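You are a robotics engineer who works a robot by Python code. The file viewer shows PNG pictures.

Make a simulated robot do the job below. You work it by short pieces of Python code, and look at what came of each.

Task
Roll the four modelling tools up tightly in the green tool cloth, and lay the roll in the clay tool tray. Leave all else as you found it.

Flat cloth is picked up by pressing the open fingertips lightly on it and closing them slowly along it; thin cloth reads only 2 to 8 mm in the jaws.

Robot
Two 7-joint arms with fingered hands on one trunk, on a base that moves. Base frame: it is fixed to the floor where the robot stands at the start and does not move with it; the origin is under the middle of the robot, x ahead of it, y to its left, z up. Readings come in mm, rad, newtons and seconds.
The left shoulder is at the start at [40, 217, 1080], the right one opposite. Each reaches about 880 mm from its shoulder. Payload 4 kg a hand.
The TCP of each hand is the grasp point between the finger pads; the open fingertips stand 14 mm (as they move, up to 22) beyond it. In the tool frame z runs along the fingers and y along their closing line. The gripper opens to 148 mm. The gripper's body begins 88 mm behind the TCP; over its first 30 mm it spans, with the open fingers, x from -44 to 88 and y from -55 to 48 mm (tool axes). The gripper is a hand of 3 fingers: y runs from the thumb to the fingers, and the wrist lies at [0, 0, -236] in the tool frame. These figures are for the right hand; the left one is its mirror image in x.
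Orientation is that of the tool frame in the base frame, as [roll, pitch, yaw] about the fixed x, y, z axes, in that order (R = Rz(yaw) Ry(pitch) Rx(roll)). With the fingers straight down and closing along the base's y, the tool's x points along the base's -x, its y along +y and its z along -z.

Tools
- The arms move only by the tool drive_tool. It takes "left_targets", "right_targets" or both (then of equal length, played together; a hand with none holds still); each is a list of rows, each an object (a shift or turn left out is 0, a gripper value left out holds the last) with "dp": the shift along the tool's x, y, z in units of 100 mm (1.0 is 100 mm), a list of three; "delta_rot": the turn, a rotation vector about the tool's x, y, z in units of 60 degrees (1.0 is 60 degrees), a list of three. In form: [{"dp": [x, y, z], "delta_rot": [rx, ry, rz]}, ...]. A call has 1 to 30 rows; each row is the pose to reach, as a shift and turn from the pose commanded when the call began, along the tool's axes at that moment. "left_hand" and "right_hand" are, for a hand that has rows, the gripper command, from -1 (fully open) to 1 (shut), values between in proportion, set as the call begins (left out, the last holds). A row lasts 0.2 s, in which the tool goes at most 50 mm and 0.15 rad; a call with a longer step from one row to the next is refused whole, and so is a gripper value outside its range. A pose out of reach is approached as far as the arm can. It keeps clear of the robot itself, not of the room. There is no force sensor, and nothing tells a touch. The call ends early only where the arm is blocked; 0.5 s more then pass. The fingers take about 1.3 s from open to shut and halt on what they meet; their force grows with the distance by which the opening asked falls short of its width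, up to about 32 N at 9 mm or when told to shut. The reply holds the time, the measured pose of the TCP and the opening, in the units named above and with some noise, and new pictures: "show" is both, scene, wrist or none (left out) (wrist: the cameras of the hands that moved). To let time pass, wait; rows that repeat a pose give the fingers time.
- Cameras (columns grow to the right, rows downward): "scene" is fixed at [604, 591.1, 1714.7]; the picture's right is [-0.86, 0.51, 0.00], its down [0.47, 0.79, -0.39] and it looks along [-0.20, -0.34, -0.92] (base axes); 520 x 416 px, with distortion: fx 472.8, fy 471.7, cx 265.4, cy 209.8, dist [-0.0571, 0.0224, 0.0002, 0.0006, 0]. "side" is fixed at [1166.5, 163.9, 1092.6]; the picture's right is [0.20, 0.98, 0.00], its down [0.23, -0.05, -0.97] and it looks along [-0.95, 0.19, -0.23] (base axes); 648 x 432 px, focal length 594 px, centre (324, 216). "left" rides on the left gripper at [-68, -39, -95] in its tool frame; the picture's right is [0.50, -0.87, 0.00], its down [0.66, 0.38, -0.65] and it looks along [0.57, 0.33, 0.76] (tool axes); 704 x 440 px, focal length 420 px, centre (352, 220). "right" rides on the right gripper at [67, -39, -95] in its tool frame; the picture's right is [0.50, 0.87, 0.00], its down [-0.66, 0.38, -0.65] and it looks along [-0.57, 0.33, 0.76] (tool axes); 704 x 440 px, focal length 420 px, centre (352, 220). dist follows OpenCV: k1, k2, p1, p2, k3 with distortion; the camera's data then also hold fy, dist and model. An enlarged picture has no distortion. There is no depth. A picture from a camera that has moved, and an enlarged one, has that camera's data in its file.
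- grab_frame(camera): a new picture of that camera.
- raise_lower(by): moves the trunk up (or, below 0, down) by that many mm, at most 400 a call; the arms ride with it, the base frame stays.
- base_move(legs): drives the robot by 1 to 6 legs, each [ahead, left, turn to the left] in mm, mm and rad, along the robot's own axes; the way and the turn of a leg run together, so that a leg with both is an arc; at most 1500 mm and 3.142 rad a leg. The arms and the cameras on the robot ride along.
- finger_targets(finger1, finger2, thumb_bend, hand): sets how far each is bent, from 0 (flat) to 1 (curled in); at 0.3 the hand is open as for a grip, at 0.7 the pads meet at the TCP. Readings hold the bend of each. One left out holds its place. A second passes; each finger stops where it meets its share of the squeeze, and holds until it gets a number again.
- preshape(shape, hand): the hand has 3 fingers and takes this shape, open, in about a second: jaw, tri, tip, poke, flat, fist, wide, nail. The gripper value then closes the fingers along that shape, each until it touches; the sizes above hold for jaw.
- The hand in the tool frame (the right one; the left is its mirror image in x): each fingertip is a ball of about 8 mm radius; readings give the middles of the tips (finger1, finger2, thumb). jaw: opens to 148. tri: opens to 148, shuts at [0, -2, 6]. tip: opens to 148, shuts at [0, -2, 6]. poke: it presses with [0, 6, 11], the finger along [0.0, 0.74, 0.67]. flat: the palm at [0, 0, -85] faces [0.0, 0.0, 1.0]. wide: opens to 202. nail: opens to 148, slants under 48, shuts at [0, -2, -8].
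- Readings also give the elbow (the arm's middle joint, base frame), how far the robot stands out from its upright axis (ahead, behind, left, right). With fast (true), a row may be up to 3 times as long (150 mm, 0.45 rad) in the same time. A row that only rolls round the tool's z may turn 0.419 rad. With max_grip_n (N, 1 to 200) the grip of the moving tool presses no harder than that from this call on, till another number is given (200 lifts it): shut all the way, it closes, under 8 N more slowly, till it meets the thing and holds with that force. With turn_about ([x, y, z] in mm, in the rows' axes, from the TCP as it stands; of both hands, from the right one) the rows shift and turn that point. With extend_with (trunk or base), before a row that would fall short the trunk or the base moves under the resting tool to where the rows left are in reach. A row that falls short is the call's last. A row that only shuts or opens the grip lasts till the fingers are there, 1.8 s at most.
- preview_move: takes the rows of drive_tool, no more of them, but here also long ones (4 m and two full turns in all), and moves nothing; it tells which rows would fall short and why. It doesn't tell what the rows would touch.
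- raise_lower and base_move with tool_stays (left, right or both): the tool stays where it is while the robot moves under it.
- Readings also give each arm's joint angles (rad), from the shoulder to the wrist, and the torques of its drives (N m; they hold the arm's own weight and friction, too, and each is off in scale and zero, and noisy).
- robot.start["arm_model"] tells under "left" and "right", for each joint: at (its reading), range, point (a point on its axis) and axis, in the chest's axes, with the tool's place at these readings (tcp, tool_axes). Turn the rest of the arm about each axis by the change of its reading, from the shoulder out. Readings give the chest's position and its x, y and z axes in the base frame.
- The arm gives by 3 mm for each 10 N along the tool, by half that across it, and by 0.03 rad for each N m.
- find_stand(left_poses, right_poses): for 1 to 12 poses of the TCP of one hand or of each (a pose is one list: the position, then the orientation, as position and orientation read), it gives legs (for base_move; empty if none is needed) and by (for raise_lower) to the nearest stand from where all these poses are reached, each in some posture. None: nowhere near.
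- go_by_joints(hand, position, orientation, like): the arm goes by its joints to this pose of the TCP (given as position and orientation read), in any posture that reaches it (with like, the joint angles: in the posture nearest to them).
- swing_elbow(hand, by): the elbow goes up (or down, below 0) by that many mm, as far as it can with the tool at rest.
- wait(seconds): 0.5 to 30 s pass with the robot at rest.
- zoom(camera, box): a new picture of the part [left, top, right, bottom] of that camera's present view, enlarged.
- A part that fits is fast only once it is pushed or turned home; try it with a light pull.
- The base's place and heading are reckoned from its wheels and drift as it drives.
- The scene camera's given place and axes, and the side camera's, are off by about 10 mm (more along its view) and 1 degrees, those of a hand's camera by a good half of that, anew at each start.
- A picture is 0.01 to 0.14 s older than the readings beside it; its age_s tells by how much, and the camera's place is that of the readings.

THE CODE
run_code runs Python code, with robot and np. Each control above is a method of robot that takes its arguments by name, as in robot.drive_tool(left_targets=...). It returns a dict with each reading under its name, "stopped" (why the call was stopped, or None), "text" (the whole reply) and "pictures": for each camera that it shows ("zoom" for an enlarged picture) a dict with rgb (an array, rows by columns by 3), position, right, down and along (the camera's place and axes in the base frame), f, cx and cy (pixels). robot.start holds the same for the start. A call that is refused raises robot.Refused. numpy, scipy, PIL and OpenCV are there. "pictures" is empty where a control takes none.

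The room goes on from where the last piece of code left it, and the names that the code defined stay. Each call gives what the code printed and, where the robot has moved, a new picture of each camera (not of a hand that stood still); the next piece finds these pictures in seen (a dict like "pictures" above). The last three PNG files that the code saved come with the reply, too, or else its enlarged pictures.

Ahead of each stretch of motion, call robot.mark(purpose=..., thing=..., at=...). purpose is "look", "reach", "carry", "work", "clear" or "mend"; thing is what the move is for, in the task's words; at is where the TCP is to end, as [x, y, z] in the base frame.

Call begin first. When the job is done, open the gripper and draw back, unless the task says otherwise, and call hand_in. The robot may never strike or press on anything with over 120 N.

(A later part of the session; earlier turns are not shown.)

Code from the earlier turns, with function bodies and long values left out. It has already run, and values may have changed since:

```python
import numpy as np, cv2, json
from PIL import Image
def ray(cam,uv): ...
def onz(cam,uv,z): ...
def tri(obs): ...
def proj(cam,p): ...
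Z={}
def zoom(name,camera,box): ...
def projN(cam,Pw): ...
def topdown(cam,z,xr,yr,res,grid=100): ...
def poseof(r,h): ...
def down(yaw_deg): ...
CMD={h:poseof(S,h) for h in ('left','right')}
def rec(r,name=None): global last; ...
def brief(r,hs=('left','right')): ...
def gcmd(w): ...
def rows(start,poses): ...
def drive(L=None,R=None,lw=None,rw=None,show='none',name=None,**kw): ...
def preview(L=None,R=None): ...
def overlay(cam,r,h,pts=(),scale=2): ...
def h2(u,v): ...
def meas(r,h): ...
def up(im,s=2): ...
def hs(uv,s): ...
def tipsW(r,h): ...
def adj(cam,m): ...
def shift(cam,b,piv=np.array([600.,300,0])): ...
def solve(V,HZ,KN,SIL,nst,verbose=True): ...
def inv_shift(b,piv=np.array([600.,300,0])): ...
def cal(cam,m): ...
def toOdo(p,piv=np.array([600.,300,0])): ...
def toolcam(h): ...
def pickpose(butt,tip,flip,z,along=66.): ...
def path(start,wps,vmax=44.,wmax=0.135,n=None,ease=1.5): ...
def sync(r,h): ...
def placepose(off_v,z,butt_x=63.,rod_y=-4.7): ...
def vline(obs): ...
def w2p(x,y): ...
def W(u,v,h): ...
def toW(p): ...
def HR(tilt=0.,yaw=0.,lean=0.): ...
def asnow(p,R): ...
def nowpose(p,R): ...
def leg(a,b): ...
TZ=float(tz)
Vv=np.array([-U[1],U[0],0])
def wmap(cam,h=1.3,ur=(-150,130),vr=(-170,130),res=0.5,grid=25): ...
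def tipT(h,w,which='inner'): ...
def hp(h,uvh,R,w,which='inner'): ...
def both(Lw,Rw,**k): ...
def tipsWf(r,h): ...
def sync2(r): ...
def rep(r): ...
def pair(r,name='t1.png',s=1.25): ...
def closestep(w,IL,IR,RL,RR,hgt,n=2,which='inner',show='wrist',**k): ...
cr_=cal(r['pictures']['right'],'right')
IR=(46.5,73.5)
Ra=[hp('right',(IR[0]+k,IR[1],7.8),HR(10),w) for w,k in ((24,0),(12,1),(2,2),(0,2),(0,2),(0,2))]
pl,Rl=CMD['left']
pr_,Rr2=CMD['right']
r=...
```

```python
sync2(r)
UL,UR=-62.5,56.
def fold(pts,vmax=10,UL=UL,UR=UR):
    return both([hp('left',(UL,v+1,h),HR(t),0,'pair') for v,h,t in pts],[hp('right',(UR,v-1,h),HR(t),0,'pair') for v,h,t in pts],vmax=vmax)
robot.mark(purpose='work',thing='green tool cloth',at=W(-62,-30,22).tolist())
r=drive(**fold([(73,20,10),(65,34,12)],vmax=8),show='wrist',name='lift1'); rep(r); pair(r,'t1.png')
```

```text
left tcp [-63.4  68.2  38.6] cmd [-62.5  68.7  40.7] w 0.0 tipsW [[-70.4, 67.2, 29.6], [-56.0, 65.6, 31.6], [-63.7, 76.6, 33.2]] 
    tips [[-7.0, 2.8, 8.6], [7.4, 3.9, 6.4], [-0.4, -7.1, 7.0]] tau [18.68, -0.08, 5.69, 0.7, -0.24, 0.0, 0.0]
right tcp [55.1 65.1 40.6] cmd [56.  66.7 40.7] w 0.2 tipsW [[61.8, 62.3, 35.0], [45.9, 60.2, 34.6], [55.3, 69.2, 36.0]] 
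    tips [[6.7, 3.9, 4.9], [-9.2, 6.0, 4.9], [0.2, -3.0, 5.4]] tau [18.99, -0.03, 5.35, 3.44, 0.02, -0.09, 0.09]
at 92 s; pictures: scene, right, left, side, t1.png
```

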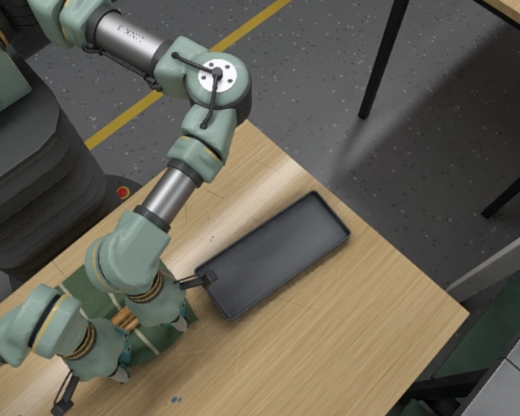

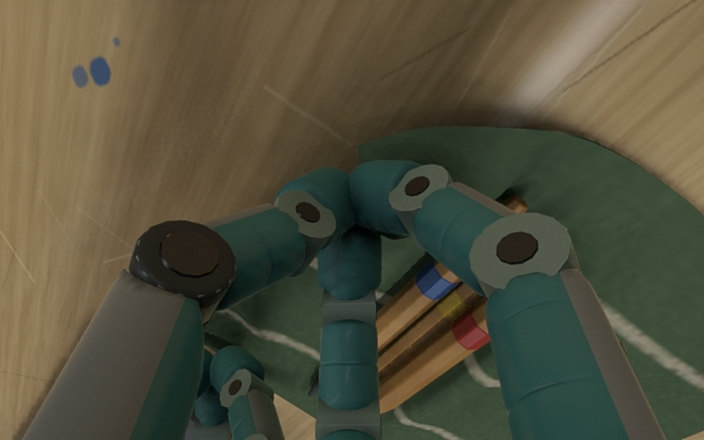

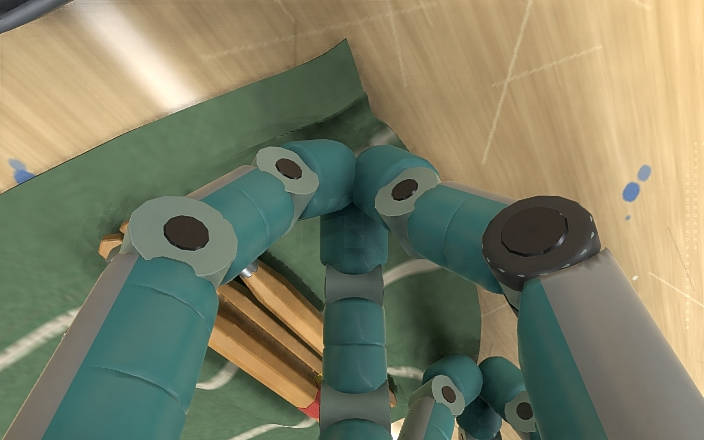

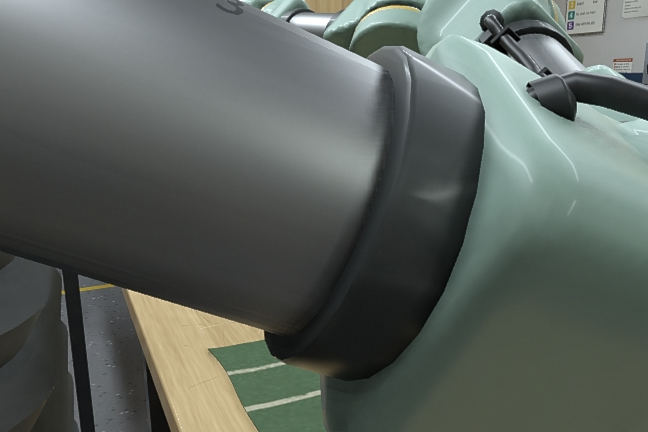

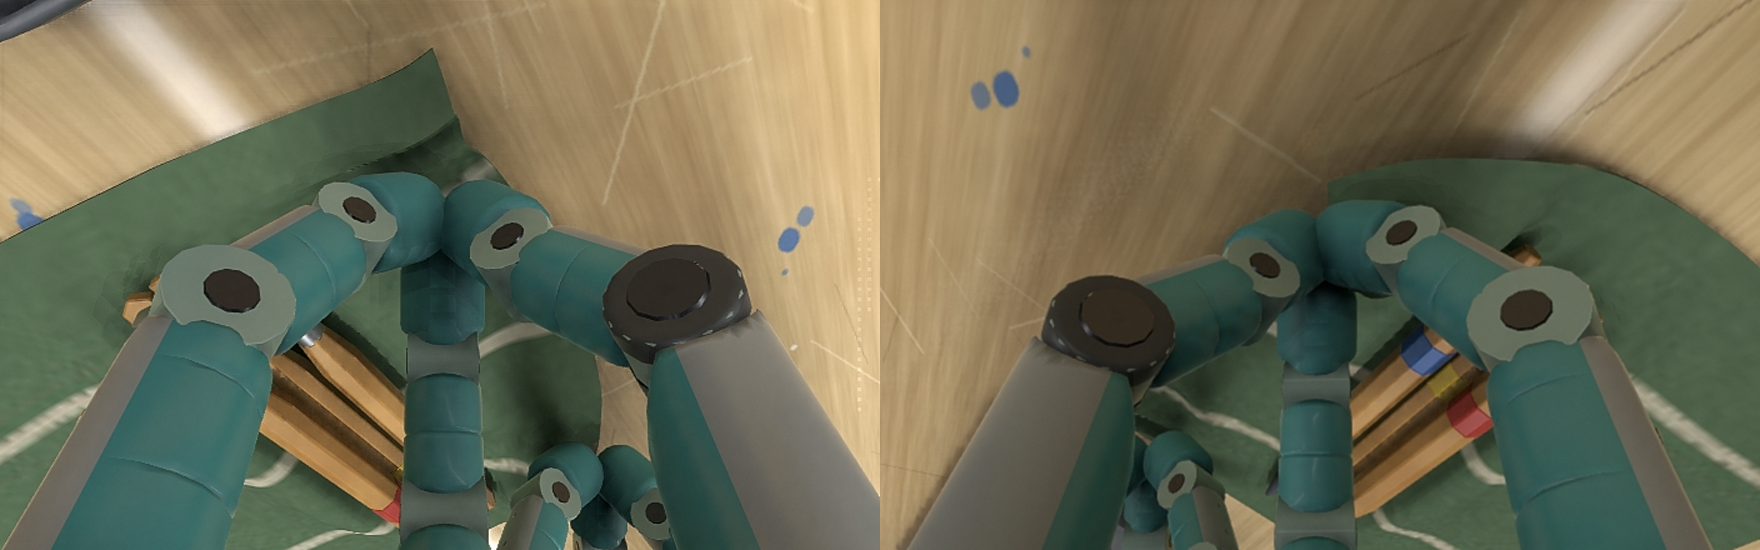

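```python
LF1=r
Image.fromarray(np.hstack([wmap(cal(r['pictures'][h],h),ur=(-150,130),vr=(-110,130),res=0.35) for h in ('left','right')])).save('t1.png')
Image.fromarray(up(r['pictures']['left']['rgb'])).save('t2.png'); Image.fromarray(up(r['pictures']['right']['rgb'])).save('t3.png')
```

```text
at 92 s; pictures: t1.png, t2.png, t3.png
```

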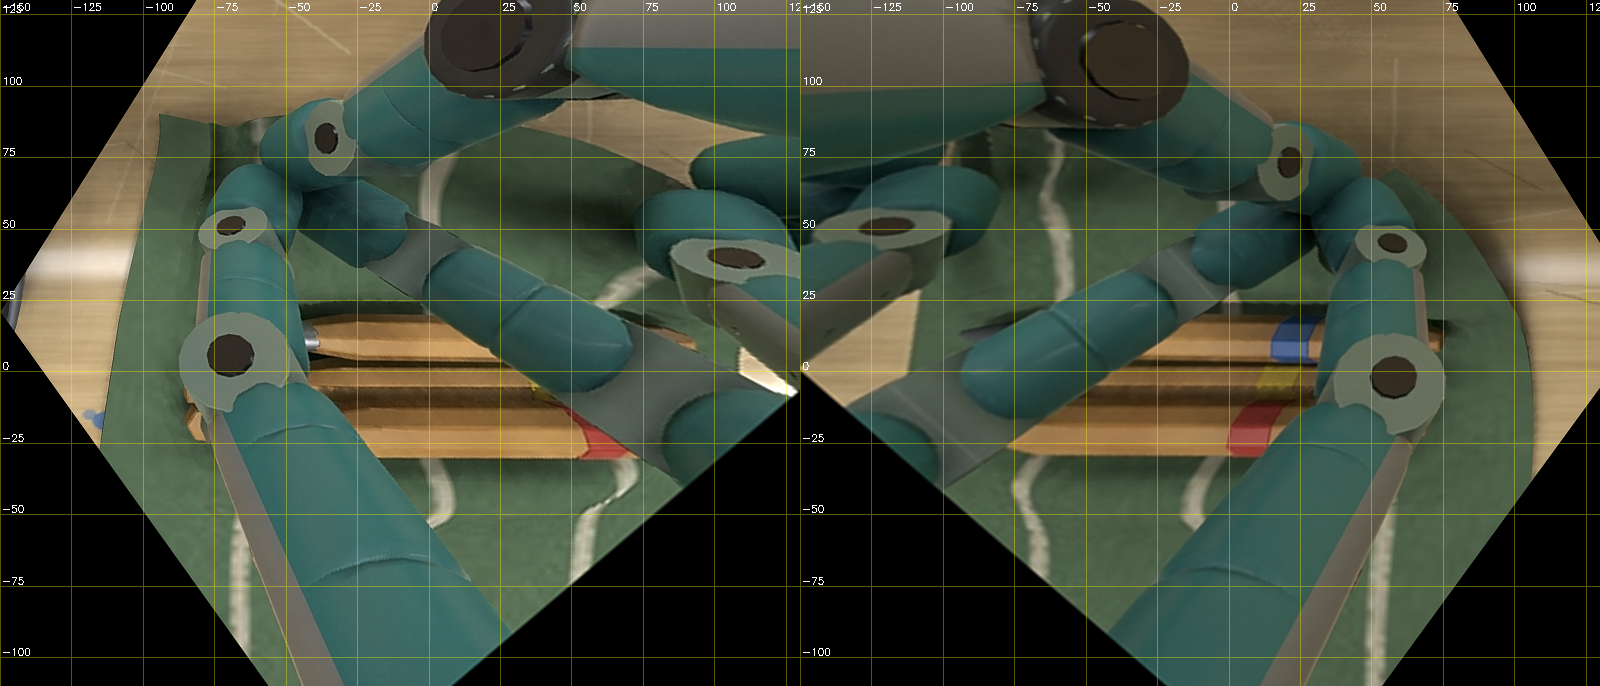

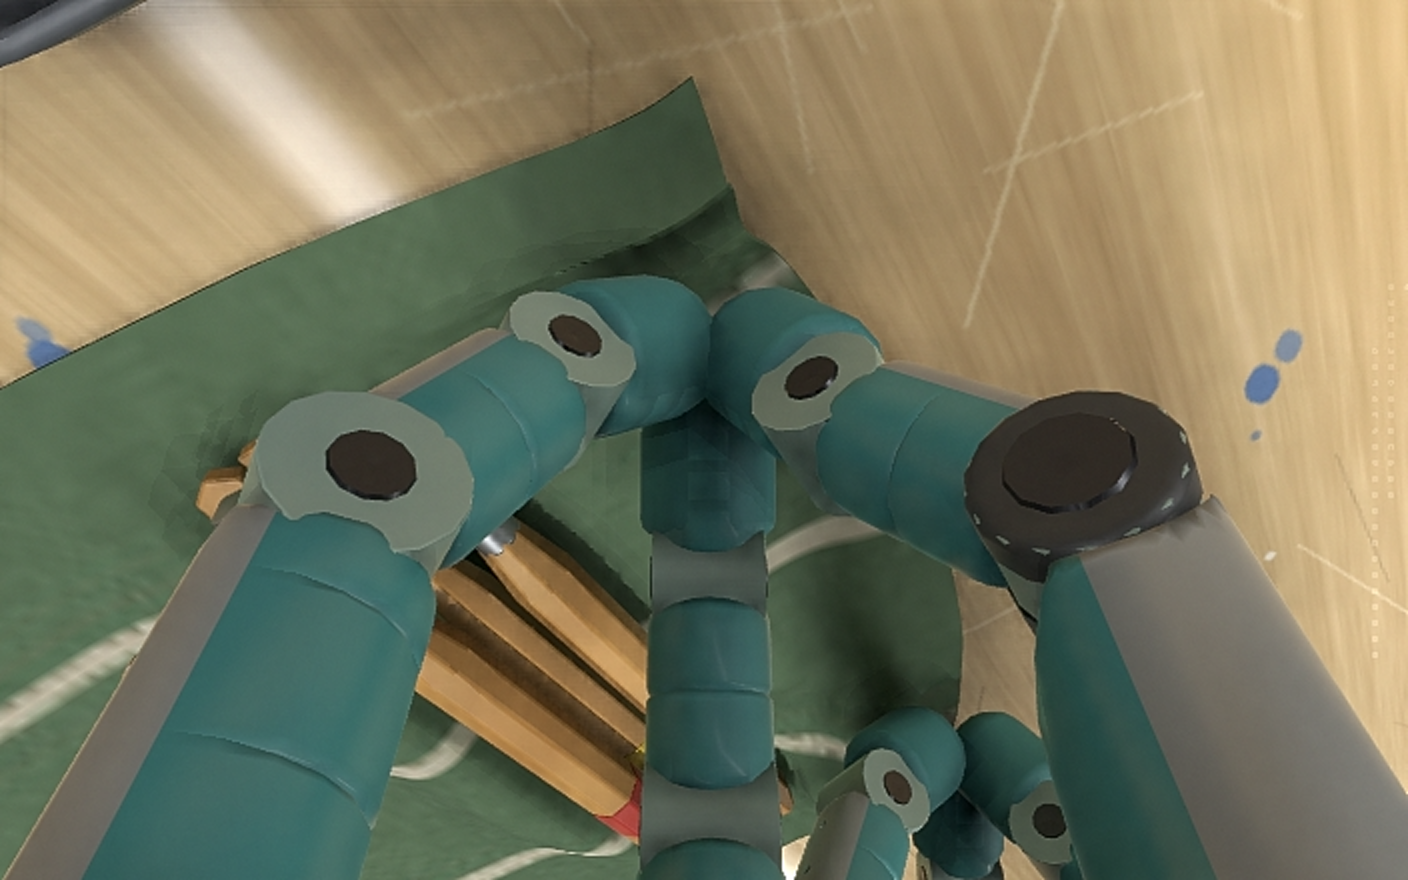

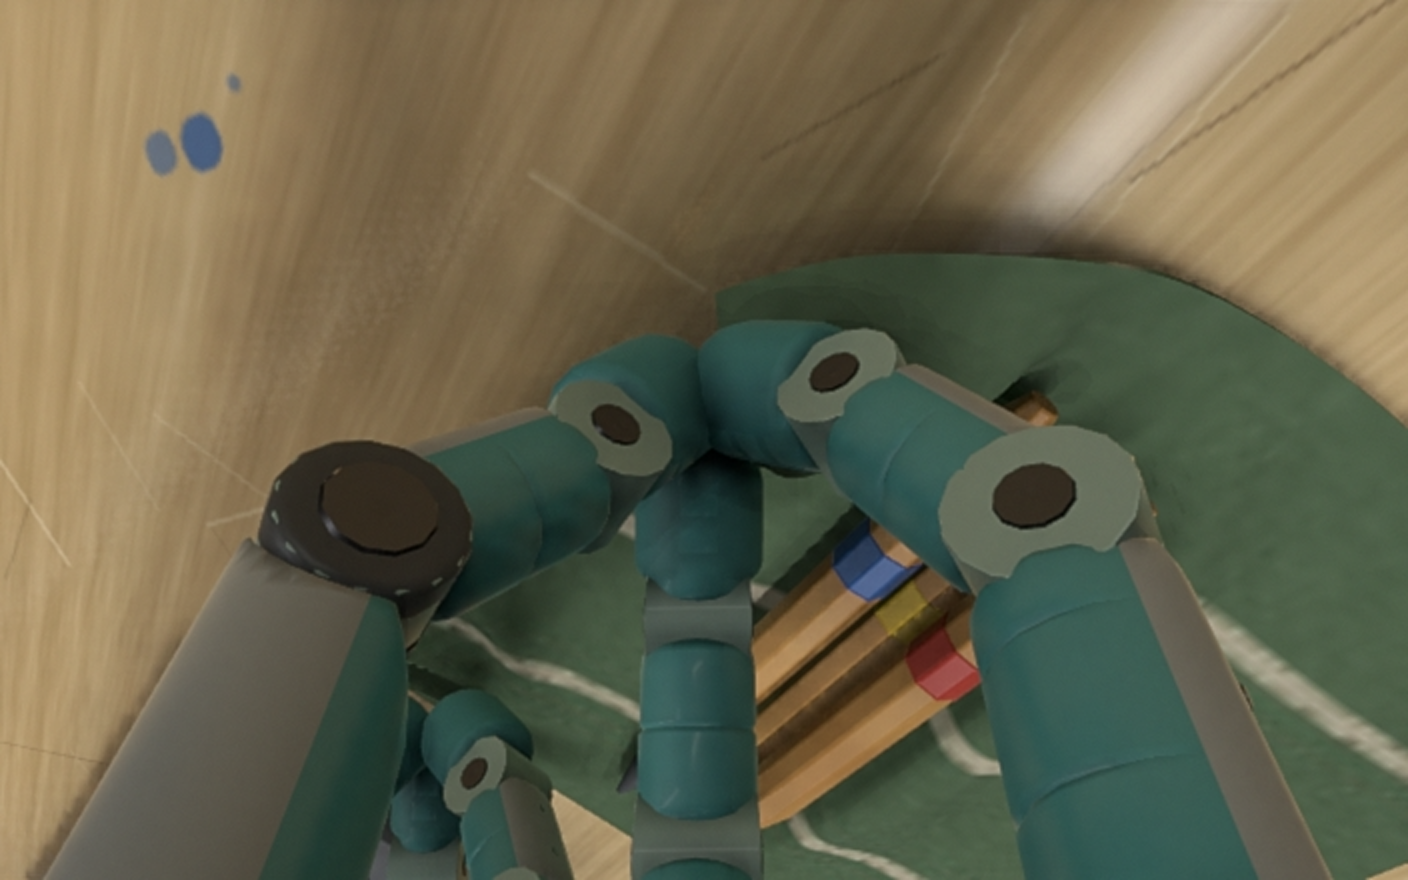

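```python
sync2(LF1)
robot.mark(purpose='mend',thing='green tool cloth',at=hp('left',(-46,77,9),HR(10),34)[0].tolist())
IL=(-45.5,77.)
La=path(CMD['left'],[hp('left',(IL[0],IL[1]-2,27),HR(10),34)+(6,),hp('left',(*IL,13),HR(10),34)+(9,),hp('left',(*IL,8.8),HR(10),34)+(4,)])
r=drive(L=La,lw=34,max_grip_n=12,show='wrist',name='pressL2'); print(toW(meas(r,'left')[0]),toW(CMD['left'][0]),r['left_grip_width'],tipsWf(r,'left'),r['left_fingertips'],r['left_joint torques'])
Image.fromarray(up(r['pictures']['left']['rgb'])).save('t1.png')
zoom('zr','right',[130,280,386,440])
```

```text
[-68.1  88.3  19.2] [-67.1  88.3  16.9] 35.2 [[-90.   78.   10.9]
 [-46.5  76.6  11.3]
 [-68.2 114.5  18.7]] [[-22.0, 11.6, 6.3], [21.5, 13.0, 5.7], [-0.1, -25.7, 5.1]] [18.2, -0.32, 5.53, 0.56, -0.29, -0.1, 0.0]
at 94 s; pictures: scene, left, side, t1.png, zr.png
```

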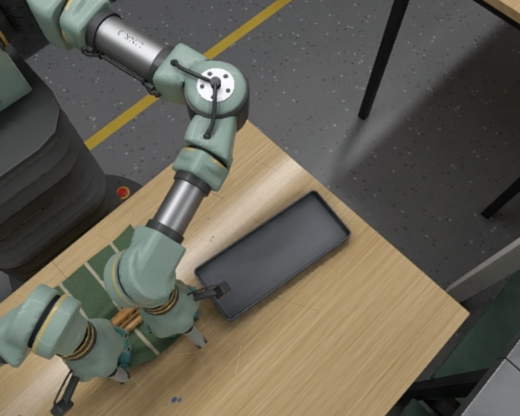

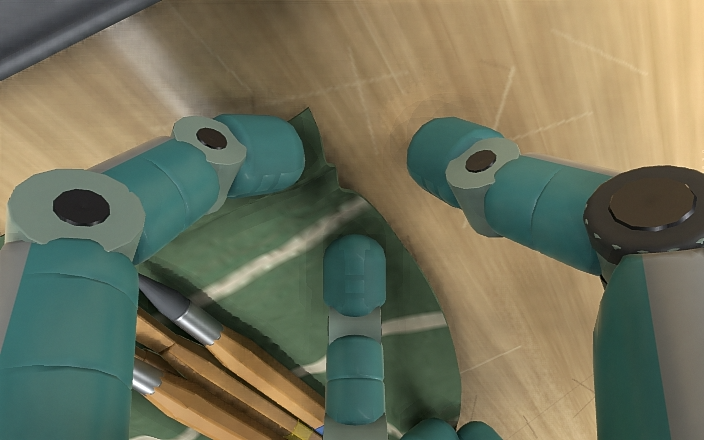

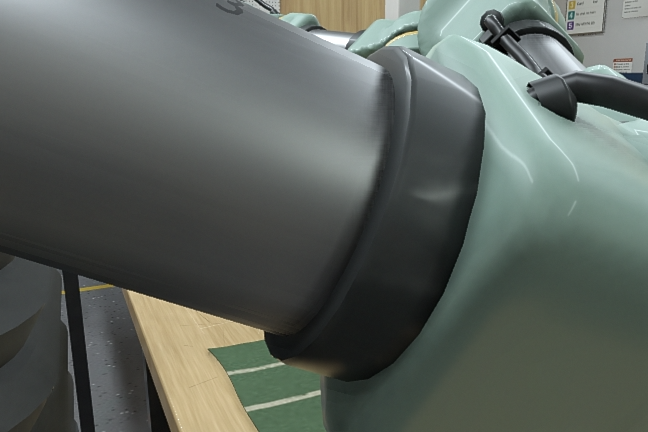

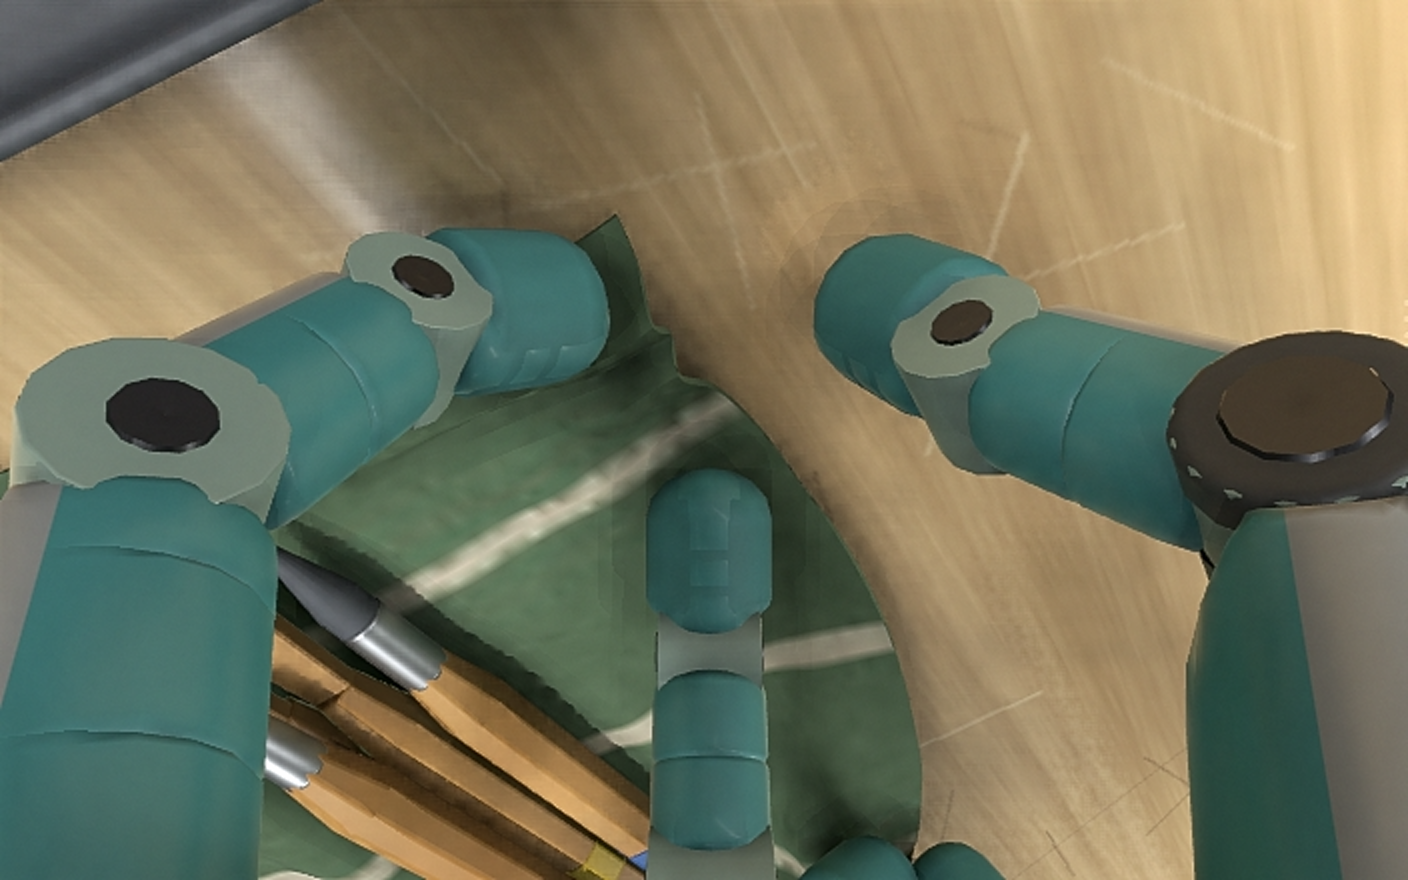

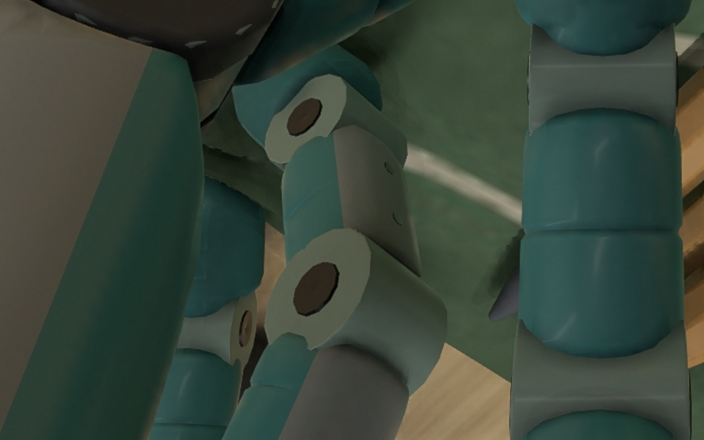

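```python
PL2=r
ca,cb=cal(LF1['pictures']['left'],'left'),cal(r['pictures']['left'],'left')
for k,a,b in [('corner',(692,77),(617,215)),('crest',(732,186),(668,334)),('foot',(742,228),(680,376)),('stripe',(782,257),(735,402))]:
    p,e=tri([(ca,h2(*a)),(cb,h2(*b))]); print(k,toW(p),np.round(e,2))
zoom('zl','left',[255,90,431,250])
```

```text
corner [-91.9  90.8  -6.4] [0.3 0.3]
crest [-75.8  87.8   1.7] [1. 1.]
foot [-69.3  85.7   3.1] [1. 1.]
stripe [-59.1  89.5   0.7] [1.7 1.7]
at 97 s; pictures: zl.png
```

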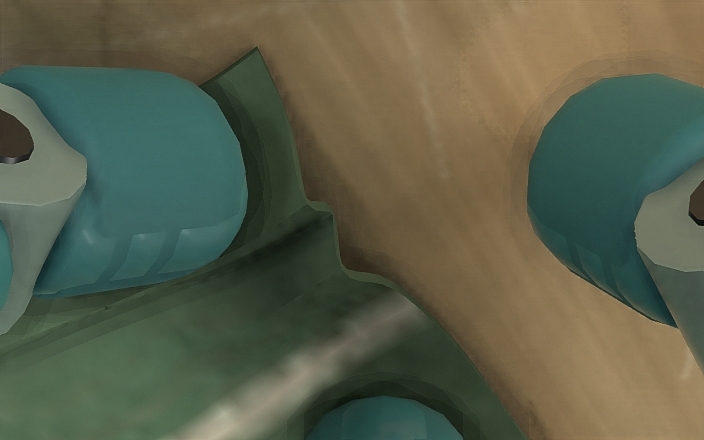

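```python
La=[hp('left',(u,77,7.9),HR(10),w) for w,u in ((26,-47),(16,-50),(6,-53),(0,-55),(0,-55))]
r=drive(L=La,lw=0,max_grip_n=4,show='wrist',name='closeL2'); print(toW(meas(r,'left')[0]),toW(CMD['left'][0]),r['left_grip_width'],tipsWf(r,'left'),r['left_fingertips'],r['left_joint torques'])
a=r['pictures']['left']['rgb']
pl,Rl=CMD['left']
r=drive(L=[(pl+[0,0,1.5],Rl),(pl+[0,0,2.8],Rl)],lw=0,max_grip_n=12,show='wrist',name='easeL2'); print(toW(meas(r,'left')[0]),toW(CMD['left'][0]),r['left_grip_width'],tipsWf(r,'left'),r['left_fingertips'],r['left_joint torques'])
Image.fromarray(np.hstack([up(a,1.25),up(r['pictures']['left']['rgb'],1.25)])).save('t1.png')
```

```text
[-61.5  80.2  18.1] [-61.9  79.9  14.5] 0.0 [[-70.8  77.4  10.1]
 [-51.4  77.7  11. ]
 [-61.4  89.5  13.2]] [[-9.3, 4.2, 7.4], [10.1, 3.8, 6.6], [0.1, -8.3, 6.5]] [16.15, -0.45, 4.05, 0.17, -0.08, 0.08, -0.07]
[-62.6  79.5  17.7] [-61.9  79.9  17.3] 0.0 [[-68.3  75.6  11.3]
 [-56.8  77.5  11.5]
 [-62.3  85.6  11. ]] [[-5.7, 5.0, 5.5], [5.8, 3.1, 5.7], [0.3, -4.8, 7.6]] [16.85, -0.45, 4.77, 0.64, -0.12, -0.17, -0.01]
at 102 s; pictures: scene, left, side, t1.png
```

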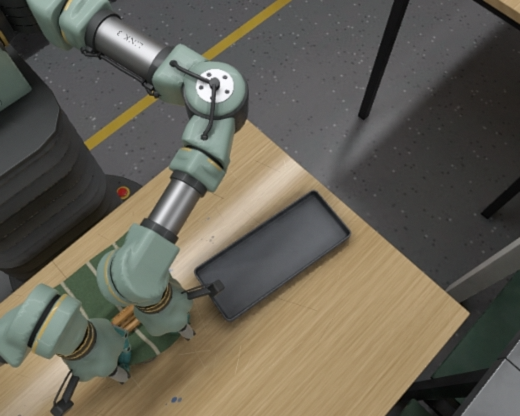

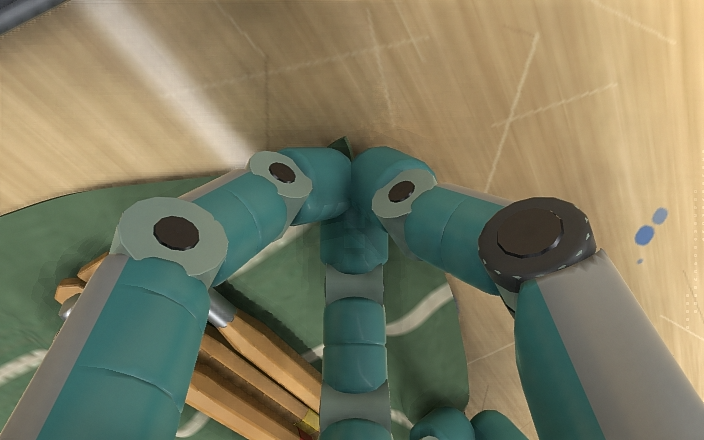

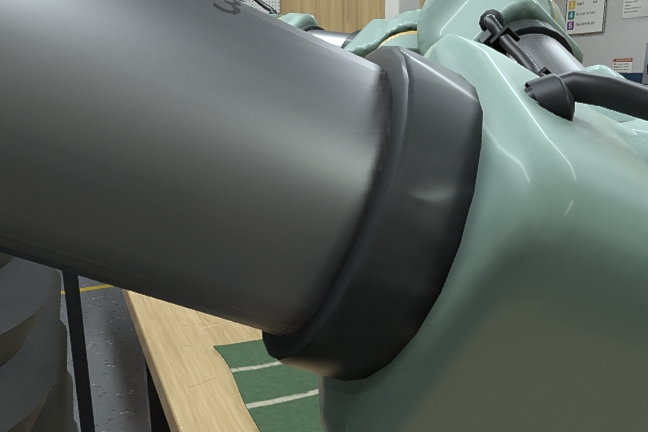

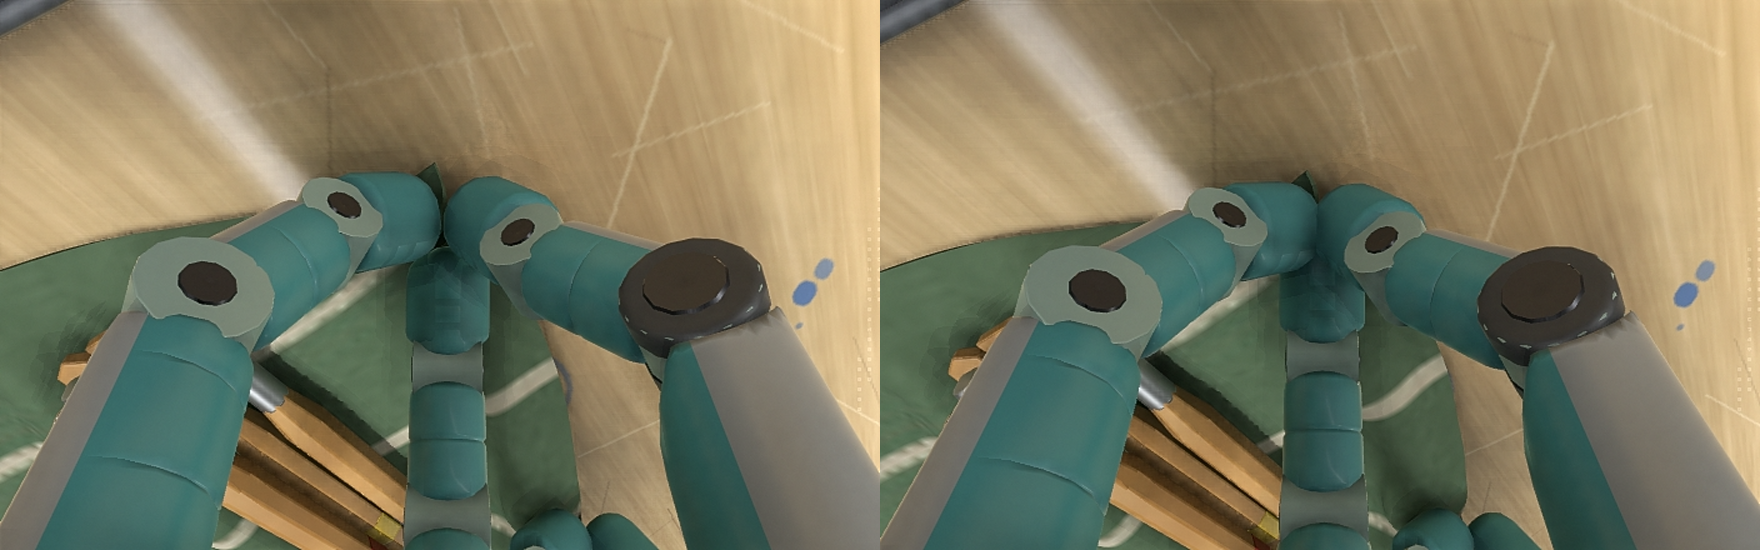

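```python
zoom('zl0','left',[230,100,490,270])
pl,Rl=CMD['left']
r=drive(L=path(CMD['left'],[(pl+[0,0,10]-2*Vv,Rl)],vmax=5),show='wrist',name='liftL2'); print(toW(meas(r,'left')[0]),r['left_grip_width'],tipsWf(r,'left'),r['left_fingertips'])
zoom('zl','left',[230,60,490,270]); zoom('zr','right',[130,280,386,440])
```

```text
[-62.4  78.   26.1] 0.0 [[-68.1  74.1  19.8]
 [-56.6  76.   19.9]
 [-61.5  85.5  20. ]] [[-5.7, 5.0, 5.5], [5.8, 3.1, 5.7], [0.9, -6.3, 7.3]]
at 107 s; pictures: scene, left, side, zl0.png, zl.png, zr.png
```

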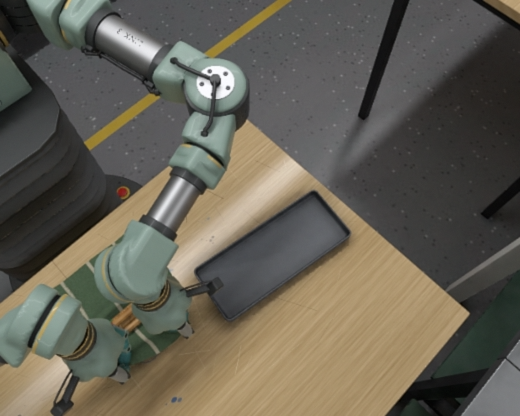

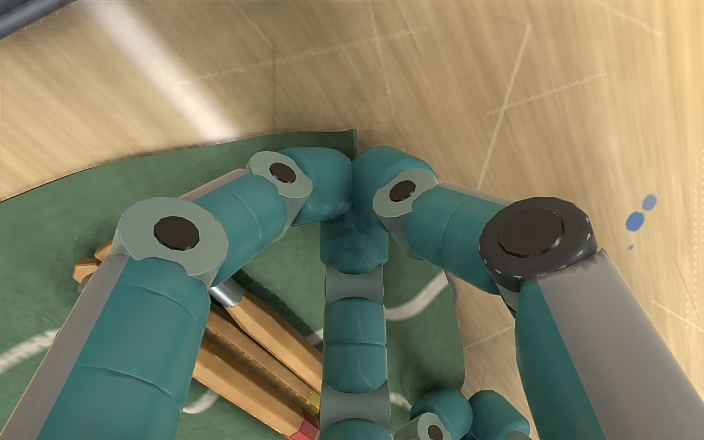

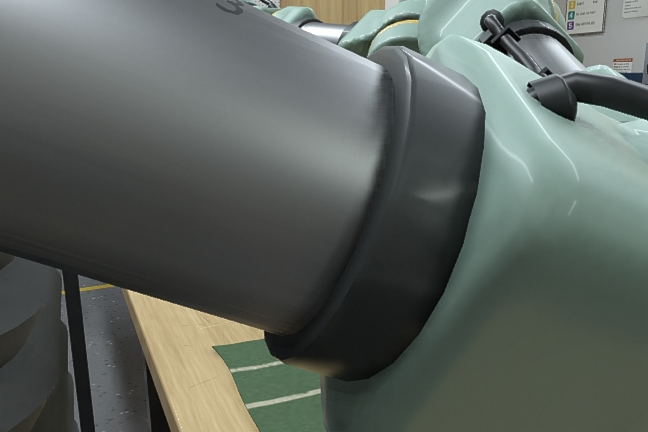

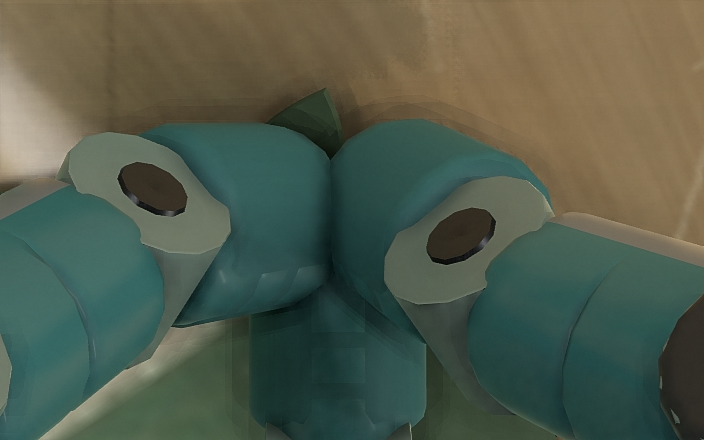

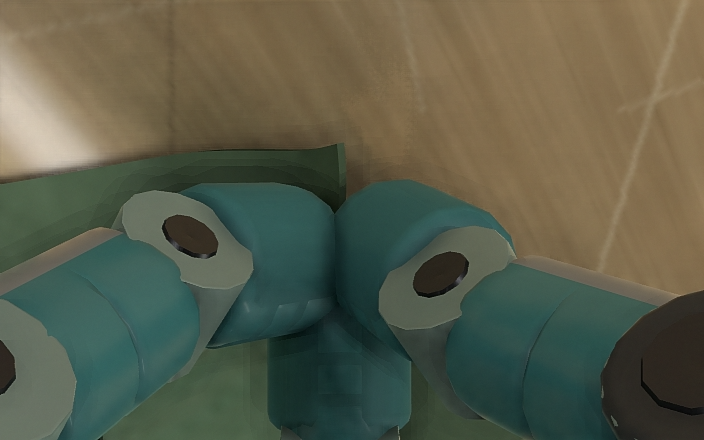

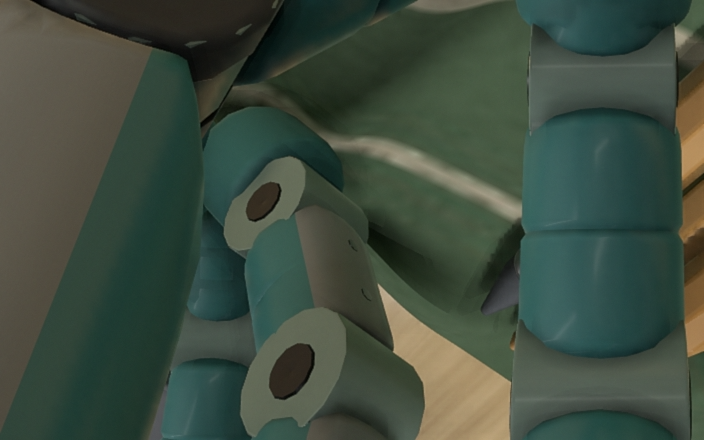

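```python
LL2=r
a=robot.grab_frame(camera='left')['pictures']['left']; b=robot.grab_frame(camera='right')['pictures']['right']
ca,cb=cal(a,'left'),cal(b,'right')
for h in (1.5,6,10): print('corner at h',h,toW(onz(ca,(355.5,129),TZ+h)),'side edge',toW(onz(ca,(200,145),TZ+h)),toW(onz(ca,(0,203),TZ+h)))
cz=cal(Z['zr'],'right')
for h in (1.5,6,10,14): print('stripe at h',h,[toW(onz(cz,uv,TZ+h)).round(0).tolist() for uv in [(515,212),(400,155),(345,143),(295,110),(245,90)]])
Image.fromarray(up(a['rgb'])).save('t1.png'); Image.fromarray(up(b['rgb'])).save('t2.png')
zoom('zs','scene',[90,270,230,400])
```

```text
corner at h 1.5 [-73.2  88.6   1.5] side edge [-95.   47.8   1.5] [-113.   -11.3    1.5]
corner at h 6 [-75.3  89.    6. ] side edge [-96.2  49.7   6. ] [-113.6   -7.1    6. ]
corner at h 10 [-77.2  89.3  10. ] side edge [-97.4  51.4  10. ] [-114.1   -3.4   10. ]
stripe at h 1.5 [[-58.0, 26.0, 2.0], [-59.0, 51.0, 2.0], [-64.0, 61.0, 2.0], [-62.0, 73.0, 2.0], [-64.0, 83.0, 2.0]]
stripe at h 6 [[-52.0, 28.0, 6.0], [-53.0, 53.0, 6.0], [-57.0, 62.0, 6.0], [-56.0, 73.0, 6.0], [-57.0, 83.0, 6.0]]
stripe at h 10 [[-47.0, 30.0, 10.0], [-48.0, 53.0, 10.0], [-52.0, 63.0, 10.0], [-50.0, 74.0, 10.0], [-52.0, 83.0, 10.0]]
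stripe at h 14 [[-41.0, 32.0, 14.0], [-42.0, 54.0, 14.0], [-46.0, 63.0, 14.0], [-45.0, 74.0, 14.0], [-46.0, 83.0, 14.0]]
at 111 s; pictures: t1.png, t2.png, zs.png
```

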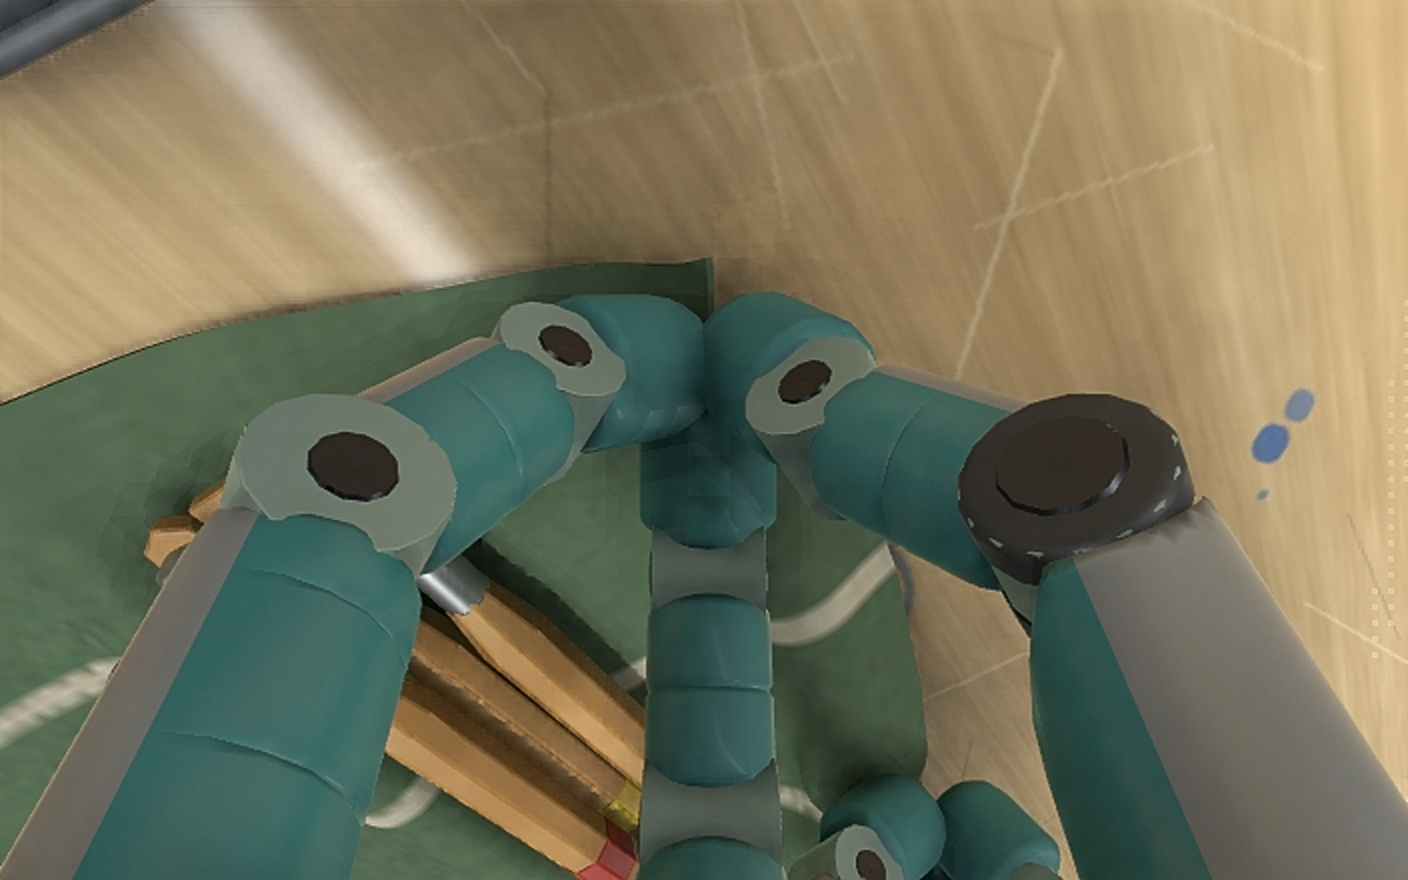

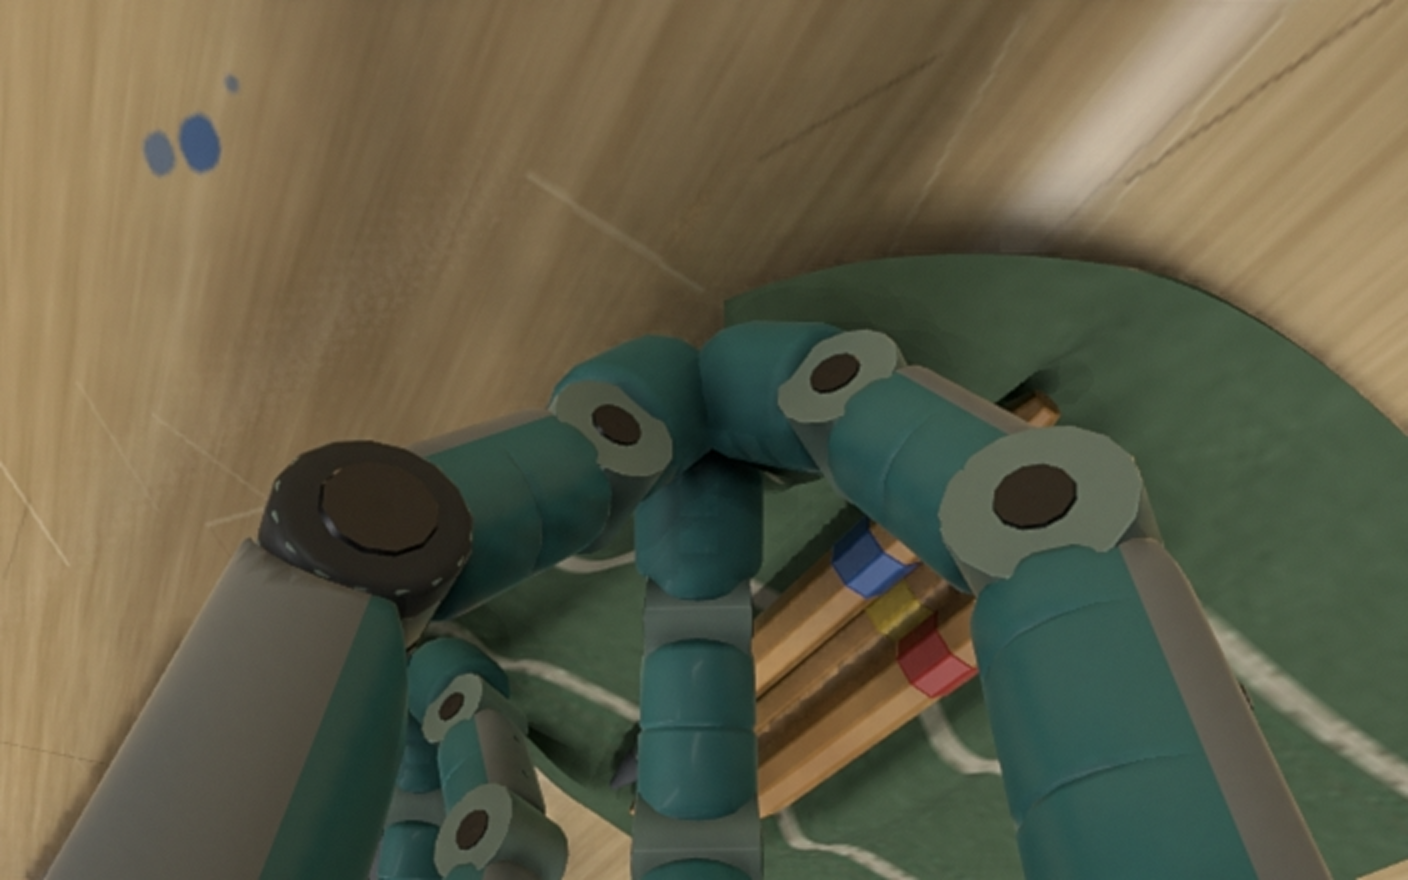

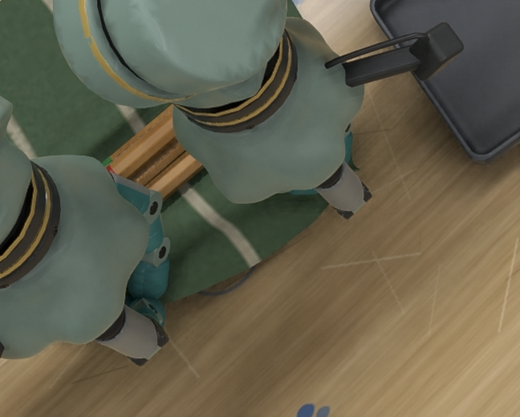

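```python
sync(LL2,'left')
r=drive(L=path(CMD['left'],[hp('left',(-62.5,65,35),HR(12),0,'pair')],vmax=6),show='wrist',name='liftL3'); print(toW(meas(r,'left')[0]),r['left_grip_width'],tipsWf(r,'left'),r['left_fingertips'])
zoom('zl','left',[180,20,520,300]); zoom('zr','right',[130,280,386,440])
```

```text
[-61.3  68.3  42.5] 0.0 [[-66.9  64.5  36.1]
 [-55.5  66.4  36.3]
 [-60.4  75.9  36.7]] [[-5.7, 5.0, 5.5], [5.8, 3.1, 5.7], [0.9, -6.3, 7.3]]
at 115 s; pictures: scene, left, side, zl.png, zr.png
```

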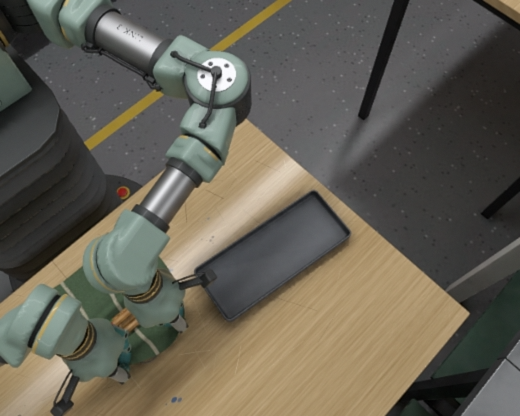

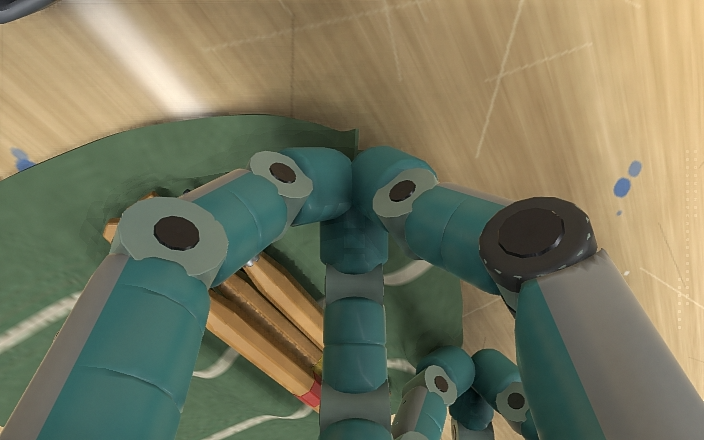

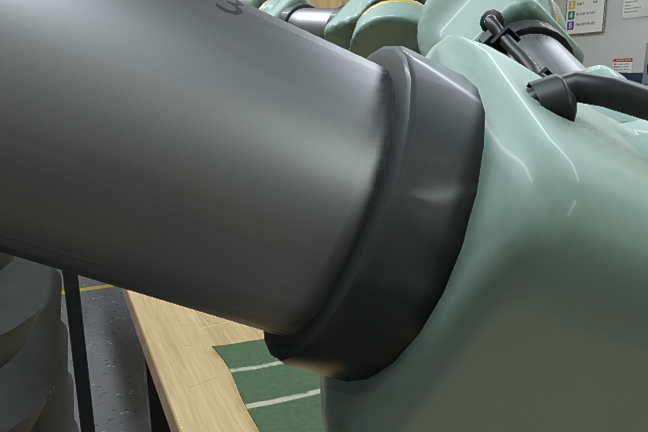

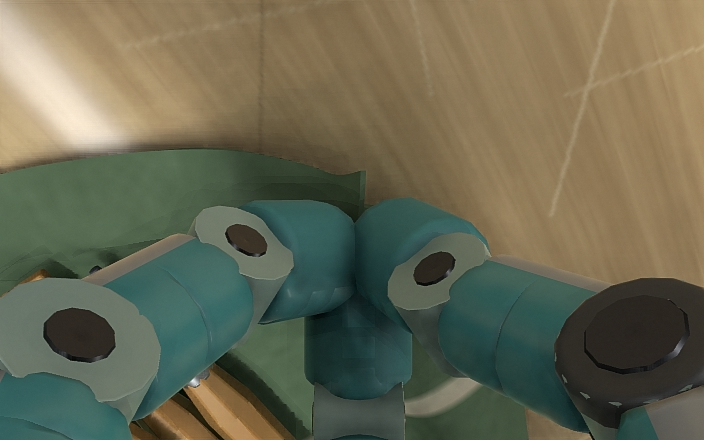

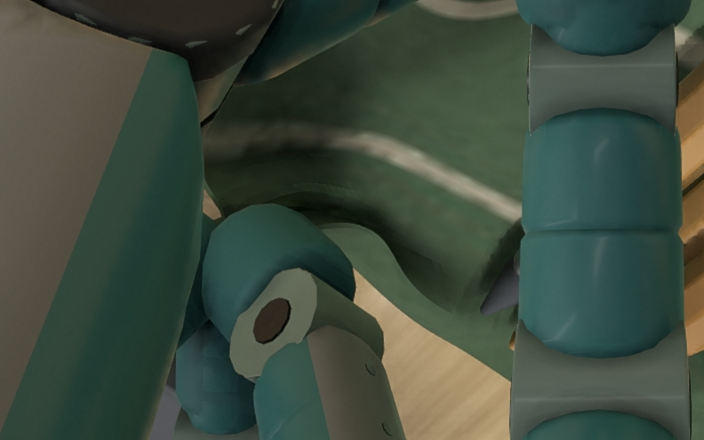

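```python
sync(r,'left')
robot.mark(purpose='work',thing='green tool cloth',at=W(-78,-28,24).tolist())
def fold(pts,vmax=10):
    return both([hp('left',(ul,v+1,h),HR(t),0,'pair') for ul,ur,v,h,t in pts],[hp('right',(ur,v-1,h),HR(t),0,'pair') for ul,ur,v,h,t in pts],vmax=vmax)
r=drive(**fold([(-72,60,52,50,15),(-78,64,30,63,18)],vmax=9),show='wrist',name='foldA'); rep(r)
Image.fromarray(up(r['pictures']['left']['rgb'])).save('t1.png'); Image.fromarray(up(r['pictures']['right']['rgb'])).save('t2.png')
zoom('zs','scene',[60,250,230,400])
```

```text
left tcp [-80.2  32.6  70.6] cmd [-78.   33.   69.9] w 0.0 tipsW [[-85.9, 29.5, 63.9], [-74.4, 31.4, 64.3], [-79.3, 40.8, 65.6]] 
    tips [[-5.7, 5.0, 5.5], [5.8, 3.1, 5.7], [0.9, -6.3, 7.3]] tau [17.31, 0.15, 5.38, 0.47, -0.42, 0.08, -0.01]
right tcp [65.  30.2 69. ] cmd [64.  31.  69.9] w 0.2 tipsW [[71.7, 28.0, 63.1], [55.8, 26.0, 62.4], [65.2, 34.7, 64.8]] 
    tips [[6.7, 3.9, 4.9], [-9.2, 6.0, 4.9], [0.2, -3.0, 5.4]] tau [18.06, 0.52, 5.63, 2.39, -0.16, -0.25, 0.08]
at 118 s; pictures: scene, right, left, side, t1.png, t2.png, zs.png
```

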